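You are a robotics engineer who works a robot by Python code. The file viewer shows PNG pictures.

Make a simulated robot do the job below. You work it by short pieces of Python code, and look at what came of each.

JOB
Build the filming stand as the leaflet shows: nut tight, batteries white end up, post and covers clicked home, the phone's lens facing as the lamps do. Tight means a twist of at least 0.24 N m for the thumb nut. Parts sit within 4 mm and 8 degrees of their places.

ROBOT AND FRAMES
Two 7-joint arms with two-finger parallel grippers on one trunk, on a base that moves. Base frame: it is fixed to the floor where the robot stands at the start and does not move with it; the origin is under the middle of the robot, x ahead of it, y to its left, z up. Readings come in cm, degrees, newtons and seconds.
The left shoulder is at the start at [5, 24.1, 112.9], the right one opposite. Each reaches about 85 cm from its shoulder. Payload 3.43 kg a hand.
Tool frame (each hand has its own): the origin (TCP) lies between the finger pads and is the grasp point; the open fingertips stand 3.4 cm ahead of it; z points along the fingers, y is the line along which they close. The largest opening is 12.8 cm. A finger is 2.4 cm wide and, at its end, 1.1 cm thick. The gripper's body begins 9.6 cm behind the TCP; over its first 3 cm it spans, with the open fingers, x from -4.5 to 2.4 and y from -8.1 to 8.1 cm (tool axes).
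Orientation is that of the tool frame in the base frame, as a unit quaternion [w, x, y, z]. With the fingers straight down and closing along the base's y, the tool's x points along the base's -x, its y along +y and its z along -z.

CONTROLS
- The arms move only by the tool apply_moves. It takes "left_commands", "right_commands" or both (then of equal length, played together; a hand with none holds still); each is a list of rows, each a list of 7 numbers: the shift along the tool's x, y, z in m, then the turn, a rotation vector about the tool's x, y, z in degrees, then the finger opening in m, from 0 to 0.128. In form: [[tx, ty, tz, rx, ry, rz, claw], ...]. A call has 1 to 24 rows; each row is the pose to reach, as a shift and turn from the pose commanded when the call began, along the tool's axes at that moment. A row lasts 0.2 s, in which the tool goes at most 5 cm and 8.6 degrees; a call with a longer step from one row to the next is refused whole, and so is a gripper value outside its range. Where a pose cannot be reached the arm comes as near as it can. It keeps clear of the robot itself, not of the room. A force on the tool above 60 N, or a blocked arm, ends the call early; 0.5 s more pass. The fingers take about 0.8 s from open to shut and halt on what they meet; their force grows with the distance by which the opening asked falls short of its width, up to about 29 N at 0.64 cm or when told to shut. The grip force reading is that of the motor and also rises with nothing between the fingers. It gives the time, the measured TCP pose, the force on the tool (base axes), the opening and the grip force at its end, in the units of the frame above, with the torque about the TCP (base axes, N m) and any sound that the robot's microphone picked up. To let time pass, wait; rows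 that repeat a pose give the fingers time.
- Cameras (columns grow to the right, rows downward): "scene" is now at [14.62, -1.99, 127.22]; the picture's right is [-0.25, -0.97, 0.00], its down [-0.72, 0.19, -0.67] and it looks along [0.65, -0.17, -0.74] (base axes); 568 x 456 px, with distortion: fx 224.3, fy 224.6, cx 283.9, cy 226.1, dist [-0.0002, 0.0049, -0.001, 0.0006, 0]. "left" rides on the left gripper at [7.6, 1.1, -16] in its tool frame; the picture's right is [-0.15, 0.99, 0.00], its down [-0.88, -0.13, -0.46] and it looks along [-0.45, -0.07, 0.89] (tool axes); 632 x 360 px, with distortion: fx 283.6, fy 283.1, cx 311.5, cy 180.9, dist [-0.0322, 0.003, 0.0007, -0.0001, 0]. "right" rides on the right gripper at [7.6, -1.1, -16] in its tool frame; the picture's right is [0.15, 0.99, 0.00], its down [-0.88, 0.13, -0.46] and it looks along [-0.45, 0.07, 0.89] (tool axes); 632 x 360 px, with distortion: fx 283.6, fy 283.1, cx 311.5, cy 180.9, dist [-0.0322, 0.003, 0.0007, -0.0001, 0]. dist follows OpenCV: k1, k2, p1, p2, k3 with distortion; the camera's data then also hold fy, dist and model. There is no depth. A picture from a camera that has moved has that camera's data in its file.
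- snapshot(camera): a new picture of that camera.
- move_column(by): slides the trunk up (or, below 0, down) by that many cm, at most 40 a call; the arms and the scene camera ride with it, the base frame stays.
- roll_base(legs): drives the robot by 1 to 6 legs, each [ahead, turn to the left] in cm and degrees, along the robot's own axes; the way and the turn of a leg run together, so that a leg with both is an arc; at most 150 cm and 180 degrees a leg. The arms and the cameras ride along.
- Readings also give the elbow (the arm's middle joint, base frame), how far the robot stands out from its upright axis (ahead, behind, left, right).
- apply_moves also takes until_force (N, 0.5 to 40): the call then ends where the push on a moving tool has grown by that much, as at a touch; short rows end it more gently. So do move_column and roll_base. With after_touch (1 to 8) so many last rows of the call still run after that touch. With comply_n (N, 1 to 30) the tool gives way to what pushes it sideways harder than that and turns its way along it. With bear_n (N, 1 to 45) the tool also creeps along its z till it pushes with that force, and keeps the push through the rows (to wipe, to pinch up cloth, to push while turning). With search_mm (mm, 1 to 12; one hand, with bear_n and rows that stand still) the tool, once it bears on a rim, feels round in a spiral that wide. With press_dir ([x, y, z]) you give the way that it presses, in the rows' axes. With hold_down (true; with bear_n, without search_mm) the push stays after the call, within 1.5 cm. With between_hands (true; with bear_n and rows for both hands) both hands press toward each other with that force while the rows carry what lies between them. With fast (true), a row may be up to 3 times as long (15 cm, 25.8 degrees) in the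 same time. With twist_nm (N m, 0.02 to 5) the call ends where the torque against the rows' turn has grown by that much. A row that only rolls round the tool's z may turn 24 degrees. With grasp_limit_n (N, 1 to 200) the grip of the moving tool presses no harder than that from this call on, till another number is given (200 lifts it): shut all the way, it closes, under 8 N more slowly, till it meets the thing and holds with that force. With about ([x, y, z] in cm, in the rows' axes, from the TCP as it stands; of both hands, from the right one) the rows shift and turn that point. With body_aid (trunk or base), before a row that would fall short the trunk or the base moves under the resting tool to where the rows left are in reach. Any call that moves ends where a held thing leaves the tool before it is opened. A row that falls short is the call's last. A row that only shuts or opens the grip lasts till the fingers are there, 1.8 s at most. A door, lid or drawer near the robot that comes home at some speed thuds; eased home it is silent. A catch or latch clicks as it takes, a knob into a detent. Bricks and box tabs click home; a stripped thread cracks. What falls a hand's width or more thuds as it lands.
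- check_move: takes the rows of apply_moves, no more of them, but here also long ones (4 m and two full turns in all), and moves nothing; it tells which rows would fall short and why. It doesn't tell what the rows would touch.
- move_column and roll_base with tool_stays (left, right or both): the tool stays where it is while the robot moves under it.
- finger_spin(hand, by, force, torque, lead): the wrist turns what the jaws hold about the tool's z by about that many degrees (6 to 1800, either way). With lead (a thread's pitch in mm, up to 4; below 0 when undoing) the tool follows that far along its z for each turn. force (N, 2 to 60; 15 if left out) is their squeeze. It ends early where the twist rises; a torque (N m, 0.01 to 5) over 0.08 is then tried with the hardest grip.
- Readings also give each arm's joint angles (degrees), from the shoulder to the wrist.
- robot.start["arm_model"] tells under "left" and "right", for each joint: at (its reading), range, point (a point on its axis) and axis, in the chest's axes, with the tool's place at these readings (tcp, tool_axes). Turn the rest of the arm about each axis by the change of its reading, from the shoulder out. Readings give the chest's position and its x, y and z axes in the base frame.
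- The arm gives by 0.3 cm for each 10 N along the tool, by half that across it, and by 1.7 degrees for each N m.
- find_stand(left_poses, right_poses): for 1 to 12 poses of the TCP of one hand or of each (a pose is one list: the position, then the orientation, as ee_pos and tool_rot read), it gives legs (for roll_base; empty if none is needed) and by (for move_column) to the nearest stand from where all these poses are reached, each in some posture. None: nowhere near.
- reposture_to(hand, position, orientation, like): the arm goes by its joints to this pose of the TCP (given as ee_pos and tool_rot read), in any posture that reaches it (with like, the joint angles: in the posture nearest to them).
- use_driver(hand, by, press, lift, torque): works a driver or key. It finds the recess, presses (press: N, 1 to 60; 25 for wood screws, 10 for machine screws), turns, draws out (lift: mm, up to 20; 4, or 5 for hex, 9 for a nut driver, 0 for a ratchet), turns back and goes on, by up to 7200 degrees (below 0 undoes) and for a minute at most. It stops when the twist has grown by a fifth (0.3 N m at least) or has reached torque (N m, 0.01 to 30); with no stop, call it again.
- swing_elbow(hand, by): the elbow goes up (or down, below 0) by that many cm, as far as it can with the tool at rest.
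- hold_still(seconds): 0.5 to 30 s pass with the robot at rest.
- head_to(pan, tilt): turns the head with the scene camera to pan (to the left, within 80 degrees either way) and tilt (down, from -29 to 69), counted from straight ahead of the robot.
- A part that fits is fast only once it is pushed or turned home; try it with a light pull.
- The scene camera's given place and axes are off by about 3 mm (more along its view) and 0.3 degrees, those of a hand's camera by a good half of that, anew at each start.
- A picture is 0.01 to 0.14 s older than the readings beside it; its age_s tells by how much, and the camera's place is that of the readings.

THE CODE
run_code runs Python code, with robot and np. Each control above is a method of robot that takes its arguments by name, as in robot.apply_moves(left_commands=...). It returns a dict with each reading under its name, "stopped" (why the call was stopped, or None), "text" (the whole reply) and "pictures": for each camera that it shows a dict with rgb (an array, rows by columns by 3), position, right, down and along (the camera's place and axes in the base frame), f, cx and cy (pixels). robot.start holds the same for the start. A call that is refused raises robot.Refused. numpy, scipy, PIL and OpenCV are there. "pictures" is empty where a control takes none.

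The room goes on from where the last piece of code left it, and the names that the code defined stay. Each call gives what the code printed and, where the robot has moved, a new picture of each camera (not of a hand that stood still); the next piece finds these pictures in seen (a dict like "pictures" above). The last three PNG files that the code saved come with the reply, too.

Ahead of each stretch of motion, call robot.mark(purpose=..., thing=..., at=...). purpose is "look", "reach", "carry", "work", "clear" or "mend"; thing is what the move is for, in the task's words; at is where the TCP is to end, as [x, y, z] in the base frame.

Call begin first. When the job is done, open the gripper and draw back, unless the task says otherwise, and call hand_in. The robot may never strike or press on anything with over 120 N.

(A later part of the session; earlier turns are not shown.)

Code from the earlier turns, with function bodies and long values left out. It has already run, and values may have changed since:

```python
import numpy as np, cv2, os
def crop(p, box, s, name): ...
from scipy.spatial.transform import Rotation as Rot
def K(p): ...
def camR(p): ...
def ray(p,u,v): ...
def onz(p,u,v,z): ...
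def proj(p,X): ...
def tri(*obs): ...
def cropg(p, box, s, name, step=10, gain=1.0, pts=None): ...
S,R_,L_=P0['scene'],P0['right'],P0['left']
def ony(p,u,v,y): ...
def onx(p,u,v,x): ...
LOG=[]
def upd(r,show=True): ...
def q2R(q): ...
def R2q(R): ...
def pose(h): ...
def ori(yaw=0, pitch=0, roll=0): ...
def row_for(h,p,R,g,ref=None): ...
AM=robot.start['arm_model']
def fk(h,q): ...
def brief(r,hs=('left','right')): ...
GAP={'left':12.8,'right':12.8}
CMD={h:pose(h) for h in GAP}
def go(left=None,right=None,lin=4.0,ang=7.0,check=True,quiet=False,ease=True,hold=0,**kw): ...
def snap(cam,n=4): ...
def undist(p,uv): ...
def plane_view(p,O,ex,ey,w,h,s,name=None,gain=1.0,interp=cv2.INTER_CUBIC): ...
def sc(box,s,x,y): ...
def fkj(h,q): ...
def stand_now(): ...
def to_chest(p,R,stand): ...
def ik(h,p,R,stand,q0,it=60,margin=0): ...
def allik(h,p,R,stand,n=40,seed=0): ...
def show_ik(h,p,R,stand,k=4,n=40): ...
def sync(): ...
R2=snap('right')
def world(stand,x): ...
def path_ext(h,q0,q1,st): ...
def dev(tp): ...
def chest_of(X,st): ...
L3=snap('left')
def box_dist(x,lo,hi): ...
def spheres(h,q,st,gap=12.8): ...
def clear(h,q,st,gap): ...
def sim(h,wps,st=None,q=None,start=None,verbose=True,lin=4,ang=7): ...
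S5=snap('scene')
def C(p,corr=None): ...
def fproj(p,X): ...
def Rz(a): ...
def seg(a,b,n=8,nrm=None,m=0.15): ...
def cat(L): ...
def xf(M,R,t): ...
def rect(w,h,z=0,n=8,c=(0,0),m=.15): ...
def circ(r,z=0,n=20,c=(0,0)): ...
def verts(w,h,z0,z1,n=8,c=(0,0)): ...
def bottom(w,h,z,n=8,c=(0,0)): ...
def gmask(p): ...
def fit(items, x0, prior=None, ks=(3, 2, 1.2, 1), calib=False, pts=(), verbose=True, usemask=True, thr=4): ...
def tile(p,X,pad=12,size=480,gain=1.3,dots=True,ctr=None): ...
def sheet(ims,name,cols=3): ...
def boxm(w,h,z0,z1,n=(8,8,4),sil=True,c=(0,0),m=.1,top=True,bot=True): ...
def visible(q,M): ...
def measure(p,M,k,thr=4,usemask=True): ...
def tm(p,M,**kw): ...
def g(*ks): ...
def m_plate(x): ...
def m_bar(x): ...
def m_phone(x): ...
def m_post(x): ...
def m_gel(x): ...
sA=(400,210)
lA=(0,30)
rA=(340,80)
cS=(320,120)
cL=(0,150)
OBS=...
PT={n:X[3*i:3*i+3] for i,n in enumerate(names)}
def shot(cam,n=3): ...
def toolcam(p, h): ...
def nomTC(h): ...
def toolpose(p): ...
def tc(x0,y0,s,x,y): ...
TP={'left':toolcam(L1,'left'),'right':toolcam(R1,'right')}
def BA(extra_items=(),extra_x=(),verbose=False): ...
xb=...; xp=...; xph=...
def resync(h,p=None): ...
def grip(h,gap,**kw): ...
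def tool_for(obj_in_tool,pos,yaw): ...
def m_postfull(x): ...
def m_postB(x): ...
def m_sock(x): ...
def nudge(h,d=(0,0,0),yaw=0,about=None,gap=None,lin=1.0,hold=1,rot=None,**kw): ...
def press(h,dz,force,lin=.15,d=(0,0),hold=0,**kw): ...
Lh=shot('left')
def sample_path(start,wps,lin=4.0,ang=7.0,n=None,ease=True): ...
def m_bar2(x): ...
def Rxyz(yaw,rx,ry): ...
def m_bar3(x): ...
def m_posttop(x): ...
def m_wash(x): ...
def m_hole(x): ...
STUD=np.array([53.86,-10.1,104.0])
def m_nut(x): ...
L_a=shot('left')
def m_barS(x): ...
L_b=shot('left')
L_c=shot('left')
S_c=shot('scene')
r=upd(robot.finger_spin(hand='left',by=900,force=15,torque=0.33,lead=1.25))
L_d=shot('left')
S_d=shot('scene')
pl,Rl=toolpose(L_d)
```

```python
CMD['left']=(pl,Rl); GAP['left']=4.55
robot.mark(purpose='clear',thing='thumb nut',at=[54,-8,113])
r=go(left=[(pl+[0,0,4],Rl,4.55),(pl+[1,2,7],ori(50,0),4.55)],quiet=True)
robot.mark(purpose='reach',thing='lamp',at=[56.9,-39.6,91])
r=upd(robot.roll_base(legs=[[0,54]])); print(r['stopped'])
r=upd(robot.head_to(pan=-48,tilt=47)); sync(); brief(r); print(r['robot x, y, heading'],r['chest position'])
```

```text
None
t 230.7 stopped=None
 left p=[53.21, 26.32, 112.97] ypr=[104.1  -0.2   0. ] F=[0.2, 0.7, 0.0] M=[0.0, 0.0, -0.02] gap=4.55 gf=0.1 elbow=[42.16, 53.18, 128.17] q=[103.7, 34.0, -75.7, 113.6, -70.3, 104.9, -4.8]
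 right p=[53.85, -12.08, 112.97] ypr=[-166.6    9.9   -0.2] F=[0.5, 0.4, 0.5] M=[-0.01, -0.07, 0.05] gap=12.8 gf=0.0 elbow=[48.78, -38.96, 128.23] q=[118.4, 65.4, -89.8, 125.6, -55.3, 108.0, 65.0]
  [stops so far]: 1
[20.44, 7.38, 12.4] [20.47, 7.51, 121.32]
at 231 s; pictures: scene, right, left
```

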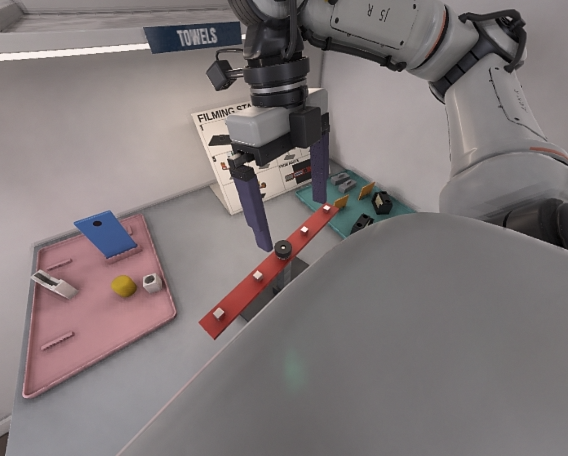

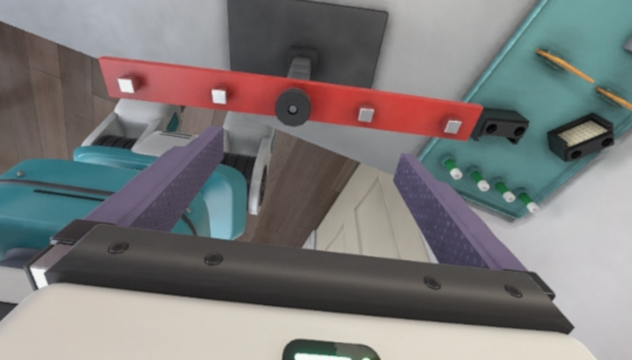

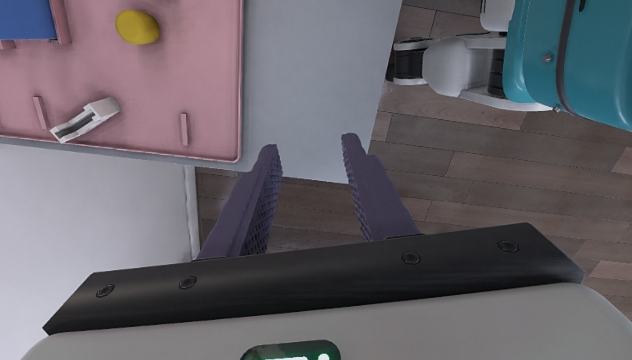

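```python
upd(robot.hold_still(seconds=0.5))
R_a=shot('right',4); S_e=shot('scene'); L_e=shot('left'); print(R_a['name'],S_e['name'],L_e['name'])
L_d.pop('mask')
def m_barS2(x): # x,y,z,yaw,rx,ry,o1,o2,peg h
    M=cat([boxm(34,3.6,-.65,0,(30,4,0),m=.04)]+[rect(1.2,1.2,x[8],4,c=(s*o,0),m=.25) for s in (-1,1) for o in x[6:8]]+[circ(1.58,2.0,16),circ(.43,2.0,8)])
    return xf(M,Rxyz(x[3]-90,x[4],x[5]),x[:3])
xB=fit([(m_barS2,[L_d,R_a,S_d,S_e])],[53.86,-10.1,102.15,15.15,0,0,6.6,14.8,1.2],prior=[.3,.3,.2,2,.2,.2,.1,.1,.1],ks=(3,2,1))
sheet([tm(p,m_barS2(xB),size=800) for p in (R_a,L_d)],'a.png')
cropg(R_a,(420,30,632,230),5,'b.png',gain=1.5,pts=fproj(C(R_a),[PT[k] for k in ('A1','A2','B1','B2','bat1')]))
```

```text
R54 S55 L56
x  [ 53.77 -10.06 102.18  14.77  -0.11  -0.14   6.61  14.81   1.2 ] 
sd [0.01 0.01 0.02 0.03 0.19 0.06 0.01 0.02 0.02]
L52:92/0.49 R54:147/0.37 S53:116/0.25 S55:146/0.44
at 231 s; pictures: scene, a.png, b.png
```

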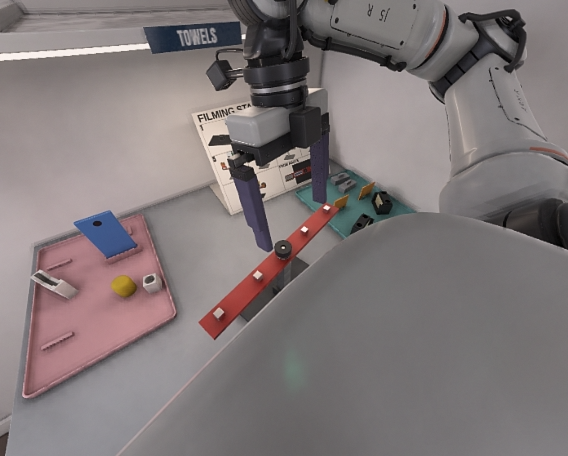

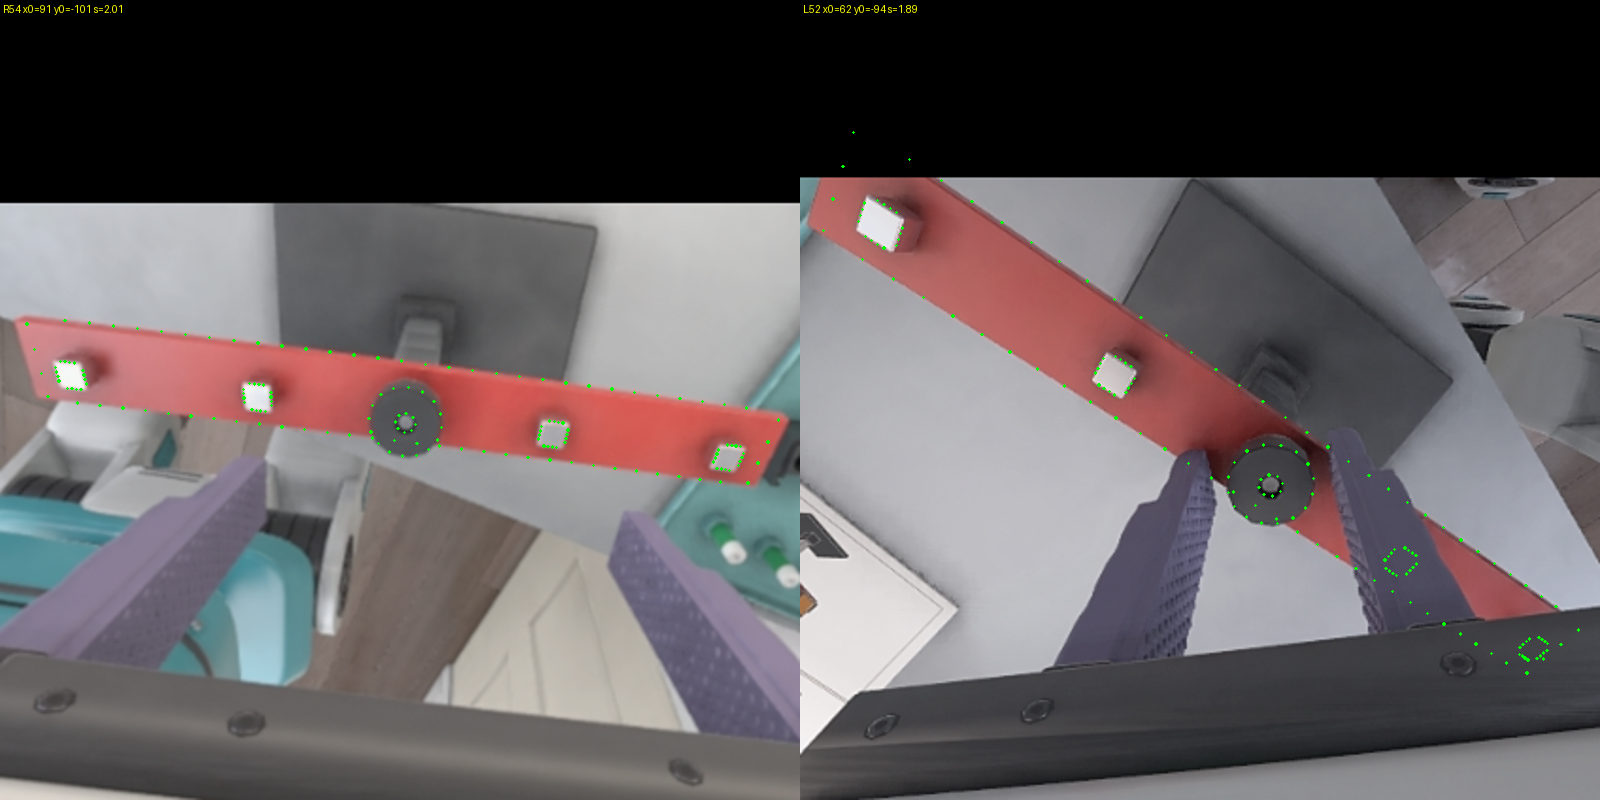

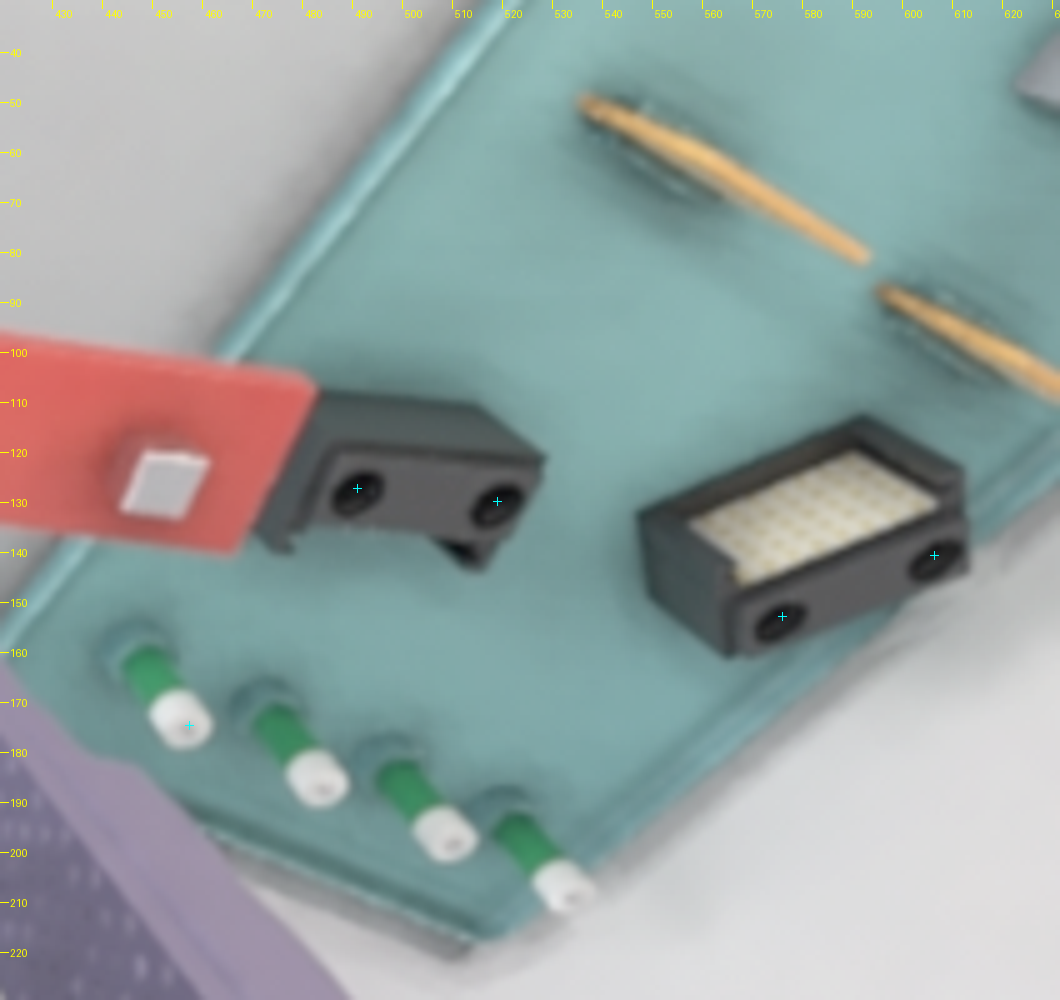

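```python
ra=(420,30)
for n,xy in dict(A1=(357,493),A2=(498,505),B1=(779,623),B2=(934,560),bat1=(187,731)).items(): OBS[n].append(('R54',*sc(ra,5,*xy)))
OBS['bat2']=[('S5',*sc(sA,7,815,824)),('R54',*sc(ra,5,323,789)),('S0',*sc(cS,6,561,459)),('L0',*sc(cL,4,84,257))]
OBS['bat3']=[('S5',*sc(sA,7,1018,818)),('R54',*sc(ra,5,453,843)),('S0',*sc(cS,6,681,439)),('R2',*sc(rA,4,198,527))]
OBS['bat4']=[('R54',*sc(ra,5,572,897)),('R2',*sc(rA,4,191,633))]
for n in ('lens','stud','peg4','nut'): OBS[n]=[o for o in OBS[n] if o[0]!='L11']
def m_plate2(x): return xf(boxm(x[4],x[5],-x[6],0,(12,14,0)),Rz(x[3]),x[:3])
xp2,xB,xb,xph=BA([(m_plate2,g('S0','S2','S3','S5','R0','L0','L1')+[R_a,L_d,L_a]),(m_barS2,[L_d,R_a,S_d,S_e]),(m_bar,g('S1','S3','S4','S5','L1','L5')+[Lh]),(m_phone,g('S1','S3','S4','S5','L1','L5')+[S_e])],[np.r_[xp[:6],xp[8]],xB,xb,xph])
print(xp2,xB,xb,xph,sep='\n'); print({k:v.round(2).tolist() for k,v in PT.items()})
print('wall',onz(C(R_a),*sc(ra,5,466,958),86.1),onz(C(R2),345,241,86.1),onz(C(S5),*sc(sA,7,452,5),86.1),onz(C(S5),*sc(sA,7,900,425),86.1),onz(C(L3),*sc(lA,6,150,690),86.1))
plane_view(C(R2),[85,-52,86.1],[-1,0,0],[0,-1,0],48,14,28,'a.png',gain=1.0)
plane_view(C(L3),[85,-52,86.1],[-1,0,0],[0,-1,0],48,14,28,'b.png',gain=1.0)
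plane_view(C(S5),[85,-52,86.1],[-1,0,0],[0,-1,0],48,14,28,'c.png',gain=1.0)
```

```text
finger [1.16 0.15 3.39] {'scene': [0.31, -0.17, -0.21, 0.1, 0.1, 0.13], 'left': [0.09, 0.02, -0.29, -0.01, -0.02, 0.05], 'right': [-0.01, -0.04, -0.3, -0.07, 0.05, -0.05]}
[ 53.85 -10.06  87.18  15.28  13.81  20.05   0.72]
[ 53.78 -10.06 102.22  14.78  -0.44  -0.04   6.62  14.84   1.19]
[82.5  26.26 87.03 -1.82 33.89  3.62  0.67]
[ 87.58  17.95 100.94  -3.19   0.76   7.     1.82   0.78]
{'A1': [56.26, -37.62, 90.97], 'A2': [57.5, -41.58, 90.95], 'B1': [57.89, -52.6, 90.79], 'B2': [61.21, -54.95, 90.83], 'bat1': [47.84, -38.27, 91.35], 'lens': [87.17, 17.96, 99.15], 'peg3': [89.1, 26.02, 88.24], 'peg1': [67.77, 26.72, 88.24], 'peg2': [75.97, 26.41, 88.27], 'bhole': [82.47, 26.24, 87.1], 'washer': [82.22, 14.18, 86.52], 'clip': [73.12, 13.93, 89.96], 'stud': [96.63, 21.63, 102.84], 'hole': [53.82, -10.09, 90.37], 'pNL': [44.54, -2.34, 87.06], 'pFL': [57.78, 1.26, 87.29], 'pNR': [49.72, -21.31, 87.44], 'peg4': [97.37, 25.8, 88.08], 'nut': [98.61, 32.32, 87.89], 'bat2': [47.61, -43.96, 91.22], 'bat3': [47.47, -49.58, 91.23], 'bat4': [47.31, -54.92, 91.4]}
wall [ 40.71 -60.45  86.1 ] [ 40.37 -59.96  86.1 ] [ 86.86 -62.93  86.1 ] [ 62.76 -64.14  86.1 ] [ 54.62 -62.92  86.1 ]
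at 231 s; pictures: a.png, b.png, c.png
```

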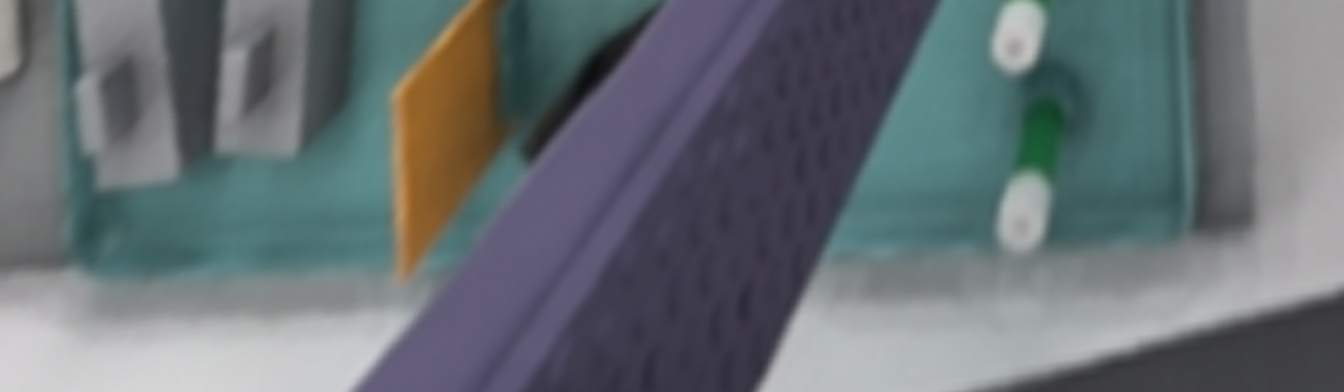

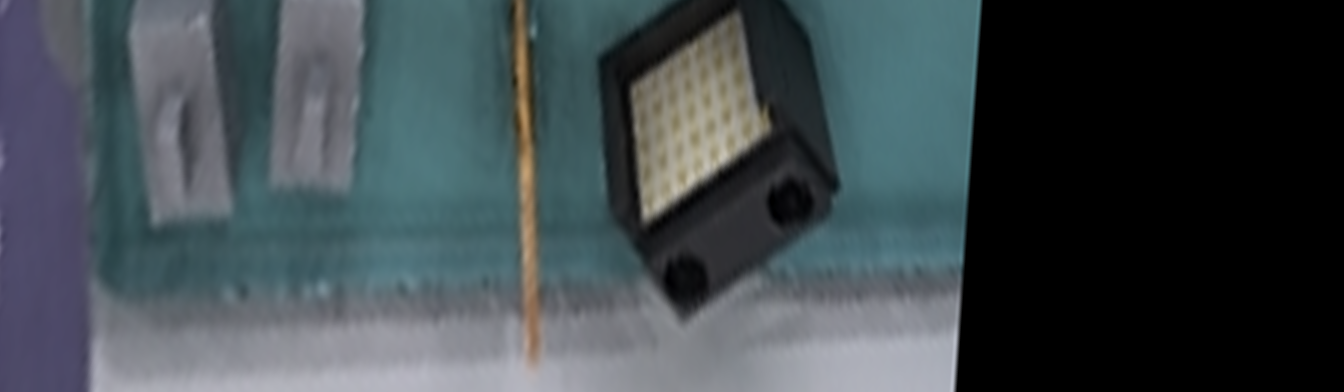

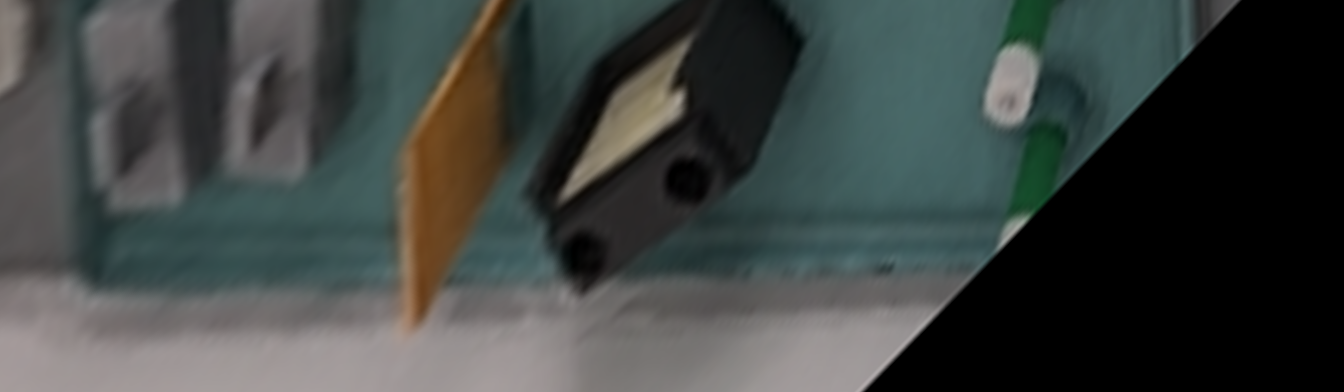

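```python
t=C(TP['left'])
for uv in [(92,272),(525,222),(45,330),(585,272)]:
    o,d=ray(t,*uv); print(o+d*(2.4-o[0])/d[0])
resync('right',R_a); resync('left',L_e); GAP['right']=12.8
cA=(PT['A1']+PT['A2'])/2; dA=PT['A2']-PT['A1']; yawA=np.degrees(np.arctan2(dA[1],dA[0]))+90; print(cA,yawA)
cB=(PT['B1']+PT['B2'])/2; dB=PT['B2']-PT['B1']; yawB=np.degrees(np.arctan2(dB[1],dB[0]))+90; print(cB,yawB)
w=[([55.5,-28,112],ori(-164,4),8.4),([56.8,-38.5,105],ori(yawA-180,0),8.4),([cA[0],cA[1],96.5],ori(yawA-180,0),8.4)]
q,e_=sim('right',w)
r=go(right=w,lin=3.6,hold=3)
R_b=shot('right',4); pr,Rr=toolpose(R_b); print(R_b['name'],pr)
cropg(R_b,(240,90,390,230),7,'a.png',gain=1.7)
```

```text
[ 2.4  -6.38 -9.92]
[ 2.4   6.39 -9.93]
[  2.4   -6.21 -11.9 ]
[  2.4    6.46 -11.82]
[ 56.88 -39.6   90.96] 17.40163051059136
[ 59.55 -53.77  90.81] 54.77438359889592
right rows 12 err 7.48 margin 1 (j6) q [ 120.  114. -112.  115.  -98.  100.   -2.] elbow [ 28. -45. 115.] 
    {'shelf': (6.5, 'row', 7, 'part', 10), 'wall': (7.0, 'row', 8, 'part', 0)}
CHECK: right hand would fall short: row 5, 6, 7, 8, 9, 10, 11, 12, 13, 14, 15, 16 (row 5: joint 1, 6 at its end (1 is at the shoulder); short by 1.8 cm and 1.0 degrees; another posture of the arm reaches the last pose; with body_aid the robot looks for a place from which the rows are in reach)
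Traceback (most recent call last):
  File "code73", line 10, in <module>
    r=go(right=w,lin=3.6,hold=3)
  File "code7", line 47, in go
    print('CHECK:',c['text']); raise RuntimeError('not in reach')
                               ^^^^^^^^^^^^^^^^^^^^^^^^^^^^^^^^^^
RuntimeError: not in reach
at 231 s; pictures: scene
```

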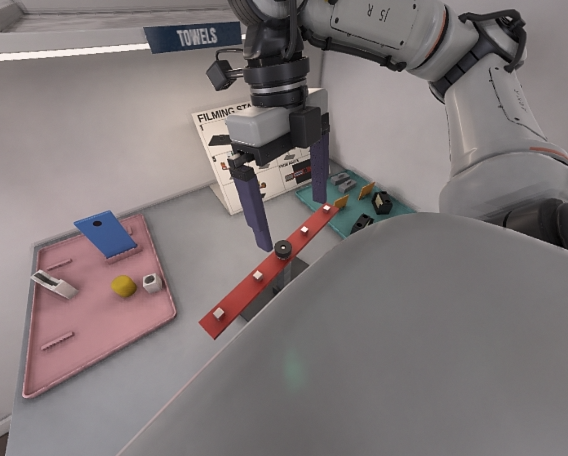

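```python
def ik3(h,pc,Rc,q,it=14):
    q=np.array(q,float); keep=[0,1,3,4,5,6]
    for k in range(it):
        x,Rx,pts,J=fkj(h,q); D=Rc@Rx.T; w=.5*np.array([D[2,1]-D[1,2],D[0,2]-D[2,0],D[1,0]-D[0,1]]); c=(np.trace(D)-1)/2
        n=np.linalg.norm(w); w=w*(np.arctan2(n,c)/max(n,1e-9)); e=np.r_[pc-x,w*20]
        if np.linalg.norm(e)<.1: return q,True,pts
        Jf=J[:,keep]; dq=np.degrees(np.linalg.solve(Jf.T@Jf+.3*np.eye(6),Jf.T@e)); q[keep]+=dq/max(1,np.abs(dq).max()/35)
    return q,False,pts
def quality(h,p,R,st):
    pc,Rc=to_chest(p,R,st); best=(-99,None); seed=np.array([110,40,-95,95,-80,90,-60.])
    for q3s in ([-95,-110,-125,-140],[-80,-65]):
        q=seed.copy()
        for q3 in q3s:
            q[2]=q3; q1,ok,pts=ik3(h,pc,Rc,q)
            if not ok: continue
            q=q1; qq=q.copy(); qq[6]=(qq[6]+180)%360-180
            if q3==-95: seed=q.copy()
            m=np.minimum(qq-AM[h]['rng'][:,0],AM[h]['rng'][:,1]-qq); m[3]=min(144-qq[3],qq[3]-22)
            el=world(st,pts[3]); sc_=min(m.min(),82-qq[1],3*(el[1]+.03*el[0]+58.5-6.5))
            if sc_>best[0]: best=(sc_,qq)
    return best
PEG={k:np.r_[xB[:2],0]+Rz(xB[3])@[0,o,0] for k,o in dict(L=14.82,l=6.61,r=-6.61,R=-14.82).items()}
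KP={'lampA':([56.9,-39.6,90.5],ori(-162.6,0)),'lampAup':([56.5,-35,107],ori(-163,0)),'L':([*PEG['L'][:2],108],ori(-165,0)),'lampB':([59.5,-53.8,90.5],ori(-125,8)),'R':([*PEG['R'][:2],108.5],ori(14.8,8)),
'bat1':([47.8,-38.3,93],ori(-90,12)),'bat4':([47.3,-55,93],ori(-90,12)),'batup':([52,-34,113],ori(-85,12)),'batR':([58,-26.4,114],ori(-75,12)),'batL':([49.5,6.3,114],ori(-75,12)),'gel2':([66,-53,94],ori(-90,12)),'cov1':([73,-51,91],ori(-90,15)),'cov2':([78,-52,91],ori(-90,15))}
import time; t0=time.time()
print(list(KP))
for (x,y) in [(20.4,7.4),(22,2),(21,-3)]:
    for th in (-30,-20,-10,0,12):
        print((x,y,th),[int(quality('right',*v,(x,y,121.2,th))[0]) for v in KP.values()])
print(time.time()-t0)
```

```text
['lampA', 'lampAup', 'L', 'lampB', 'R', 'bat1', 'bat4', 'batup', 'batR', 'batL', 'gel2', 'cov1', 'cov2']
(20.4, 7.4, -30) [29, 28, 13, 2, 14, 22, 20, 22, 25, 4, -99, -99, -99]
(20.4, 7.4, -20) [22, 25, 23, 28, 18, 16, 12, 22, 22, 12, 20, -99, -99]
(20.4, 7.4, -10) [15, 18, 32, 22, 22, 3, -7, 14, 22, 21, 27, 14, -99]
(20.4, 7.4, 0) [-4, 0, 24, 4, 8, -18, -25, 3, 15, 23, 11, 25, 1]
(20.4, 7.4, 12) [-26, -23, 14, -19, -14, -41, -45, -19, 0, 24, -12, 5, 16]
(22, 2, -30) [17, 22, 5, 22, 22, 10, 6, 23, 27, -3, 20, -99, -99]
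(22, 2, -20) [8, 15, 14, 10, 20, 7, -1, 21, 24, 3, 19, 12, -99]
(22, 2, -10) [4, 7, 22, 6, 18, 0, -10, 10, 22, 11, 10, 23, 3]
(22, 2, 0) [-2, 2, 29, 0, 10, -13, -28, 4, 20, 20, 6, 17, 27]
(22, 2, 12) [-26, -20, 20, -22, -5, -38, -49, -13, 5, 23, -15, 2, 11]
(21, -3, -30) [8, 20, -3, 9, 22, 7, -5, 22, 29, -13, 21, -99, -99]
(21, -3, -20) [6, 8, 4, 3, 22, 3, -14, 16, 26, -6, 8, 17, -99]
(21, -3, -10) [-3, 5, 13, -5, 15, -7, -17, 7, 22, 2, 3, 15, 11]
(21, -3, 0) [-11, -5, 23, -12, 7, -14, -25, 1, 19, 11, -5, 7, 18]
(21, -3, 12) [-19, -12, 30, -20, 2, -26, -47, -5, 12, 21, -11, 2, 10]
2.0850892066955566
at 231 s; pictures: none, as the robot has not moved
```

```python
robot.mark(purpose='reach',thing='lamp',at=[56.9,-39.6,90.6])
r=upd(robot.roll_base(legs=[[0,-31]])); print(r['stopped'])
r=upd(robot.head_to(pan=-3,tilt=48)); sync(); brief(r); print(r['robot x, y, heading'],r['chest position'])
wl=[([60,30,108],ori(60,0),4.55)]
w=[([51,-35,106],ori(-178,3),8.4),([cA[0]-.5,cA[1],99],ori(yawA-180,0),8.4),([cA[0],cA[1],96.5],ori(yawA-180,0),8.4)]
sim('right',w); sim('left',wl)
r=go(right=w,left=wl,lin=3.6,hold=3)
R_b=shot('right',4); pr,Rr=toolpose(R_b); print(R_b['name'],pr)
cropg(R_b,(240,90,390,230),7,'a.png',gain=1.7)
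```

```text
None
t 234.9 stopped=None
 left p=[58.28, 6.44, 112.81] ypr=[72.4 -0.   0. ] F=[0.7, 0.9, 0.0] M=[0.01, 0.01, 0.02] gap=4.55 gf=0.1 elbow=[62.73, 35.26, 128.1] q=[103.7, 33.9, -75.7, 113.5, -70.4, 104.9, -4.8]
 right p=[38.71, -26.74, 112.84] ypr=[162.    9.9  -0.4] F=[-0.1, 0.3, -0.4] M=[-0.01, -0.01, 0.01] gap=12.8 gf=0.1 elbow=[20.5, -46.71, 128.42] q=[118.4, 65.4, -89.8, 125.6, -55.4, 108.0, 64.9]
  [stops so far]: 1
[20.67, 7.39, -19.0] [20.47, 7.51, 121.32]
right rows 9 err 0.00 margin 8 (j6) q [ 94.  55. -98.  91. -88.  85.  -1.] elbow [ 28. -46. 123.] 
    {'wall': (5.4, 'row', 0, 'part', 0)}
left rows 8 err 0.00 margin 8 (j6) q [ 94.  84. -71. 131. -74. 107. -51.] elbow [ 48.  56. 122.] 
    {'shelf': (11.7, 'row', 0, 'part', 0)}
t 237.6 stopped=None
 left p=[60.11, 29.89, 107.8] ypr=[60.2 -0.   0. ] F=[0.0, 0.1, 0.0] M=[0.0, -0.05, -0.01] gap=4.55 gf=0.0 elbow=[48.41, 55.85, 122.4] q=[97.1, 83.8, -74.4, 131.3, -74.0, 106.3, -50.8]
 right p=[56.82, -39.89, 96.38] ypr=[-162.9    0.2   -0. ] F=[0.9, 0.0, -0.1] M=[-0.02, 0.03, 0.03] gap=8.38 gf=0.0 elbow=[27.47, -46.14, 122.45] q=[93.3, 55.1, -97.0, 90.5, -88.2, 85.9, -1.1]
  [left_mean force]: [0.33, 0.52, -0.17]
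  [right_mean force]: [0.26, -0.35, -0.51]
  [left joints allow a turn about the tool's z of]: [120.0, -220.0]
  [right joints allow a turn about the tool's z of]: [170.0, -170.0]
  [stops so far]: 1
R57 [ 56.86 -39.92  96.33]
at 238 s; pictures: scene, right, left, a.png
```

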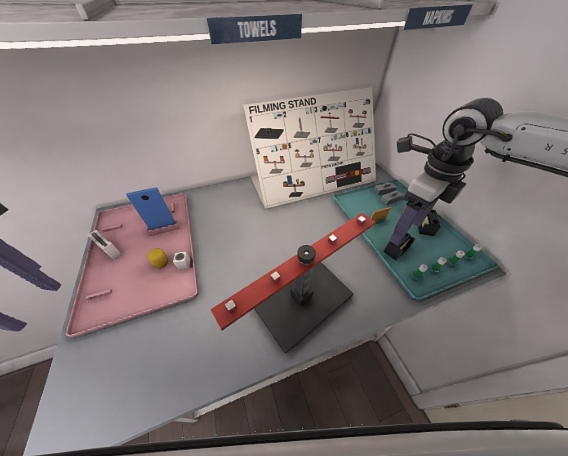

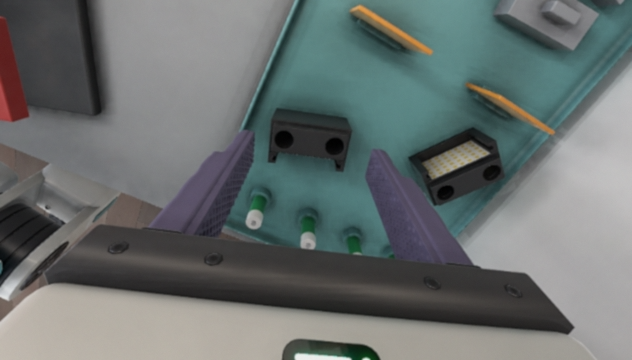

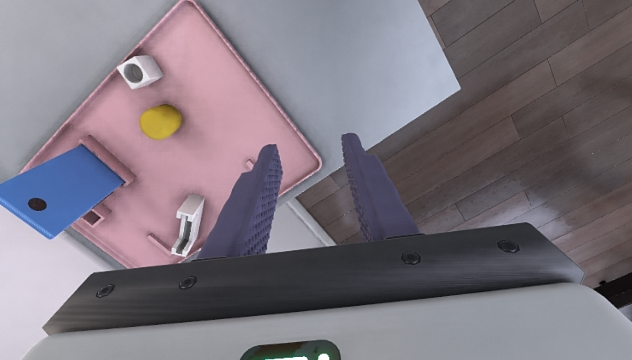

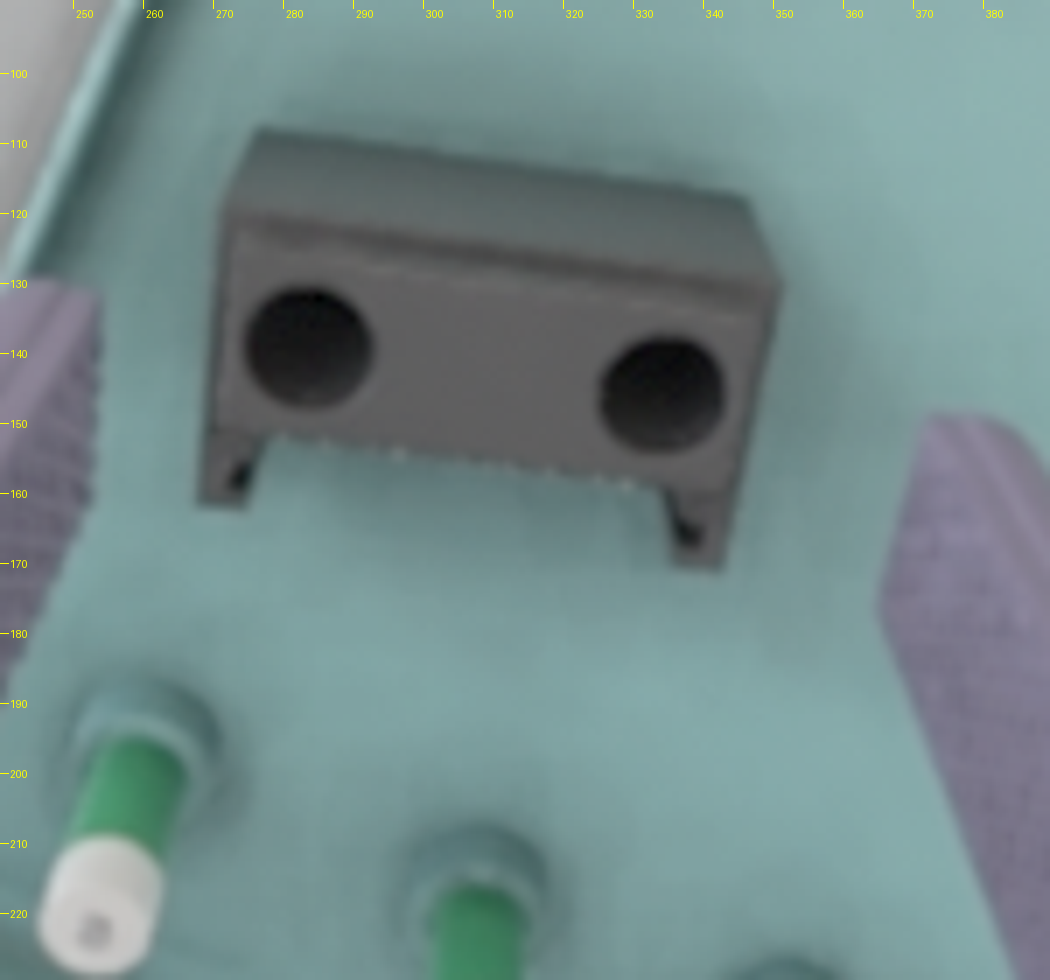

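```python
def lampM(s): # W,D,Hb,H,hole r,hole off,rail len
    W,D,Hb,H,r,o,rl=s
    L=[circ(r,H,14,(0,sg*o)) for sg in (-1,1)]
    L+=[seg((D/2,-W/2,0),(D/2,W/2,0),8,[(1,0,0),(1,0,0)]),seg((-D/2-rl,-W/2,0),(-D/2-rl,W/2,0),8,[(-1,0,0),(-1,0,0)])]
    for sg in (-1,1):
        L+=[seg((D/2,sg*W/2,0),(D/2,sg*W/2,Hb),5,[(2,0,0),(0,2*sg,0)]),seg((D/2,sg*W/2,Hb),(-D/2-rl,sg*W/2,Hb),7,[(0,0,2),(0,2*sg,0)],m=.1),seg((D/2,sg*W/2,0),(-D/2-rl,sg*W/2,0),6,[(0,sg,0),(0,sg,0)]),
            seg((-D/2-rl,sg*W/2,0),(-D/2-rl,sg*W/2,Hb),5,[(-2,0,0),(0,2*sg,0)]),seg((-D/2-rl,sg*W/2,Hb),(-D/2-rl,sg*(W/2-.6),Hb),2,[(0,0,2),(-2,0,0)],m=.3)]
    return cat(L)
fA=lambda x: xf(lampM(x[:7]),Rz(x[10]),x[7:10]); fB=lambda x: xf(lampM(x[:7]),Rz(x[14]),x[11:14])
xl=fit([(fA,[R_b,R_a,L3,S5,R2,L_a,L_b]),(fB,[R_b,R_a,L3,S5,L0 if 'L0' in globals() else L_])],[6.4,2.9,4,4.5,.75,2.08,1.1,*cA[:2],86.42,yawA,*cB[:2],86.42,yawB+180],prior=[1]*7+[.3,.3,.1,3]*2,ks=(3,2,1.2,1),thr=3)
sheet([tm(p,fA(xl),size=450,gain=1.8) for p in (R_b,L3,L_a)]+[tm(p,fB(xl),size=450,gain=1.8) for p in (R_b,R_a,L3)],'a.png')
```

```text
x  [  6.56   2.75   3.88   4.48   0.74   2.06   1.04  56.93 -39.68  86.47  17.46  59.62 -53.78  86.35 234.45] 
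sd [0.02 0.03 0.03 0.02 0.   0.01 0.02 0.01 0.01 0.02 0.14 0.01 0.02 0.03 0.28]
R57:64/0.29 R54:55/0.64 L3:63/0.34 S5:59/0.55 R2:59/0.51 L46:54/0.36 L49:53/0.39 R57:52/0.46 R54:57/0.45 L3:59/0.39 S5:59/0.58 L0:59/0.38
at 238 s; pictures: a.png
```

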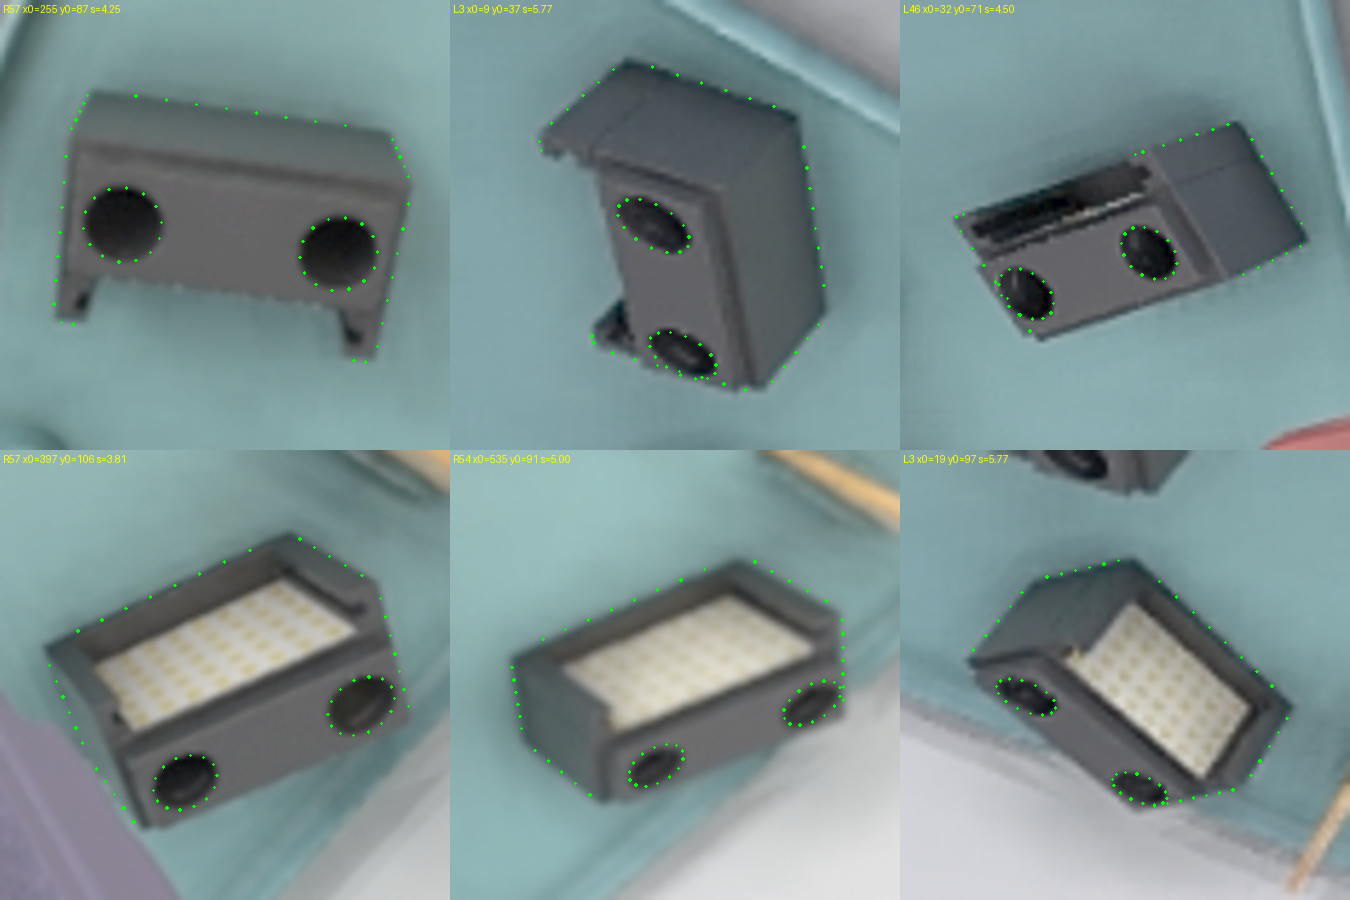

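```python
SL=xl[:7].copy(); LM=lampM(SL)
CMD['right']=(pr,Rr); Rg=ori(xl[10]-180,0)
r=go(right=[([56.92,-39.73,95],Rg,8.4),([56.92,-39.73,90.75],Rg,8.4)],lin=1.8,hold=1,quiet=True)
r=grip('right',0,grasp_limit_n=200)
robot.mark(purpose='carry',thing='lamp',at=[50,4.3,106.5])
p,R=CMD['right']
r=go(right=(p+[0,0,6],R,0),lin=2.5,hold=2)
R_c=shot('right',4); pr,Rr=toolpose(R_c); print(R_c['name'],pr)
def m_lamp(x): return xf(LM,Rxyz(*x[3:6]),x[:3])
xa=fit([(m_lamp,[R_c])],[pr[0],pr[1],pr[2]-4.3,17.4,0,0],prior=[.3,.3,.1,1,.3,.3],ks=(3,2,1),thr=3)
LAMP_T=(Rr.inv().apply(xa[:3]-pr),Rr.inv()*Rot.from_matrix(Rxyz(*xa[3:6]))); print(LAMP_T[0])
sheet([tm(R_c,m_lamp(xa),size=700,gain=1.8)],'a.png')
```

```text
t 240.2 stopped=None
 right p=[56.93, -39.48, 90.87] ypr=[-162.4   -0.    -0.2] F=[0.2, -0.7, 1.5] M=[0.01, -0.03, -0.01] gap=6.54 gf=29.0 elbow=[28.12, -46.01, 120.33] q=[87.7, 54.0, -99.4, 89.3, -91.0, 78.6, -1.2]
  [left_mean force]: [-0.09, -0.28, -0.13]
  [right_mean force]: [0.2, 0.23, -0.08]
  [right joints allow a turn about the tool's z of]: [170.0, -170.0]
  [stops so far]: 1
t 241.4 stopped=None
 right p=[56.92, -39.79, 97.06] ypr=[-162.4   -0.    -0.2] F=[0.1, -0.5, -0.4] M=[-0.02, 0.01, -0.02] gap=6.54 gf=29.1 elbow=[27.7, -46.06, 122.62] q=[93.3, 55.3, -96.2, 90.8, -87.9, 86.5, -1.4]
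  [left_mean force]: [-0.33, 0.28, 0.04]
  [right_mean force]: [-0.53, -0.1, -0.01]
  [right joints allow a turn about the tool's z of]: [170.0, -170.0]
  [stops so far]: 1
R58 [ 56.76 -39.63  96.98]
x  [ 56.68 -39.64  92.59  17.62  -0.08   0.09] 
sd [0.02 0.02 0.04 0.21 0.24 0.19]
R58:46/0.20
[-0.09  0.    4.38]
at 241 s; pictures: scene, right, a.png
```

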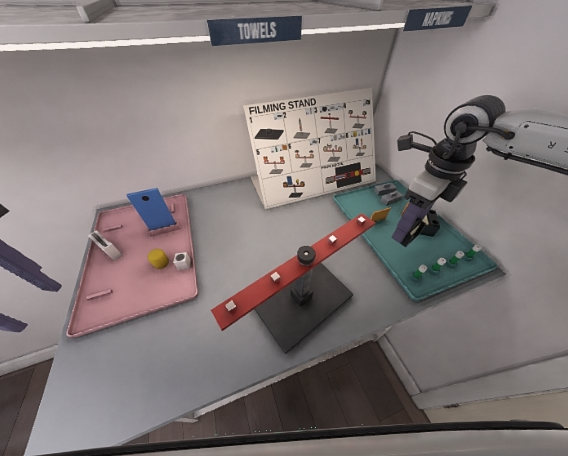

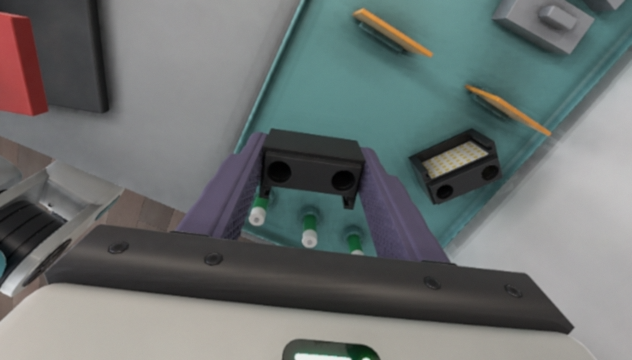

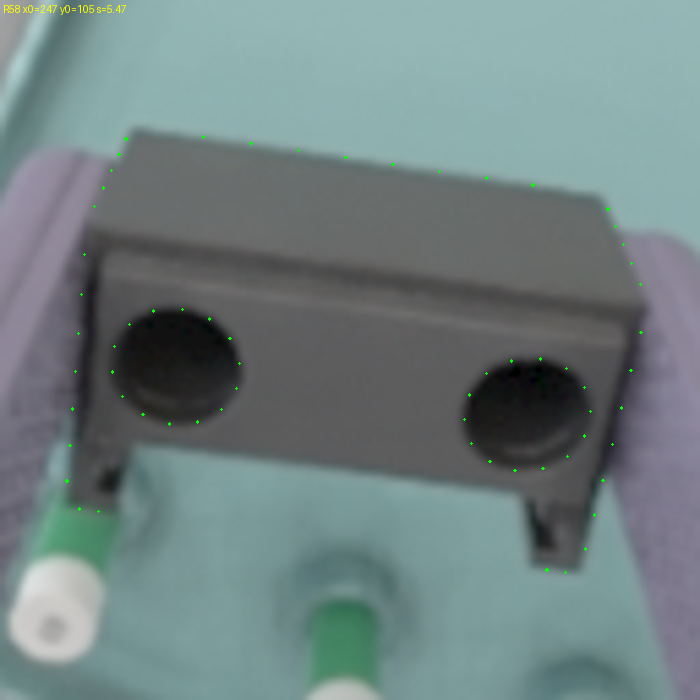

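```python
CMD['right']=(pr,Rr); YB=xB[3]; ZB=102.18
pt,Rt=tool_for(LAMP_T,[*PEG['L'][:2],ZB+1.6],YB); print(pt)
w=[([56.8,-38,106],Rr,0),([56.5,-30,110.5],Rr,0),([52.5,-4,110.8],Rt,0),(pt+[0,-.5,1],Rt,0),(pt,Rt,0)]
sim('right',w)
r=go(right=w,lin=3.8,hold=3)
R_d=shot('right',4); S_f=shot('scene'); pr,Rr=toolpose(R_d); lc=pr+Rr.apply(LAMP_T[0]); print(R_d['name'],lc,(Rr*LAMP_T[1]).as_euler('ZYX',degrees=True))
def excl(p,X,pad=3):
    u=fproj(C(p),X); hull=cv2.convexHull(u.round().astype(np.int32)); m=np.zeros(p['rgb'].shape[:2],np.uint8); cv2.fillPoly(m,[hull],1); m=cv2.dilate(m,np.ones((2*pad+1,)*2,np.uint8))
    p['mask']=gmask(p)|(m>0)
def boxpts(c,R,lo,hi): return np.array(c)+R.apply([[x,y,z] for x in (lo[0],hi[0]) for y in (lo[1],hi[1]) for z in (lo[2],hi[2])])
excl(R_d,boxpts(lc,Rr*LAMP_T[1],(-2.5,-3.3,0),(1.4,3.3,4.5)))
def barfit(p,verbose=True):
    x=fit([(m_barS2,[p])],xB,prior=[.3,.3,.03,.1,.02,.02,.001,.001,.001],ks=(3,2,1),verbose=verbose)
    return x,{k:np.r_[x[:2],0]+Rz(x[3])@[0,o,0] for k,o in dict(L=14.82,l=6.61,r=-6.61,R=-14.82).items()}
xb_,pg=barfit(R_d); print(pg['L'],PEG['L'])
sheet([tm(R_d,m_barS2(xb_),size=800,gain=1.5,ctr=[[50,7,102],[54,-12,102]]),tile(S_f,[lc],pad=40,size=800,dots=False)],'a.png')
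```

```text
[ 50.07   4.27 108.16]
right rows 17 err 0.00 margin 14 (j6) q [110.   2. -88. 105. -70.  87.  69.] elbow [ 45. -25. 132.] 
    {'wall': (6.4, 'row', 0, 'part', 0)}
t 245.7 stopped=None
 right p=[50.39, 4.61, 108.16] ypr=[-165.5   -0.3   -0.3] F=[0.4, 0.0, -0.7] M=[0.0, -0.01, 0.01] gap=6.54 gf=28.6 elbow=[44.95, -24.68, 132.93] q=[112.2, 1.2, -88.7, 104.0, -68.2, 86.1, 68.7]
  [left_mean force]: [-0.12, 0.18, 0.12]
  [right_mean force]: [0.17, 0.12, -0.68]
  [right joints allow a turn about the tool's z of]: [130.0, -240.0]
  [stops so far]: 1
R59 [ 50.25   4.57 103.74] [14.39 -0.06 -0.11]
x  [ 53.81 -10.18 102.22  14.68  -0.44  -0.04   6.62  14.84   1.19] 
sd [0.01 0.03 0.03 0.06 0.02 0.02 0.   0.   0.  ]
R59:100/0.44
[50.05  4.16  0.  ] [50.    4.26  0.  ]
at 246 s; pictures: scene, right, a.png
```

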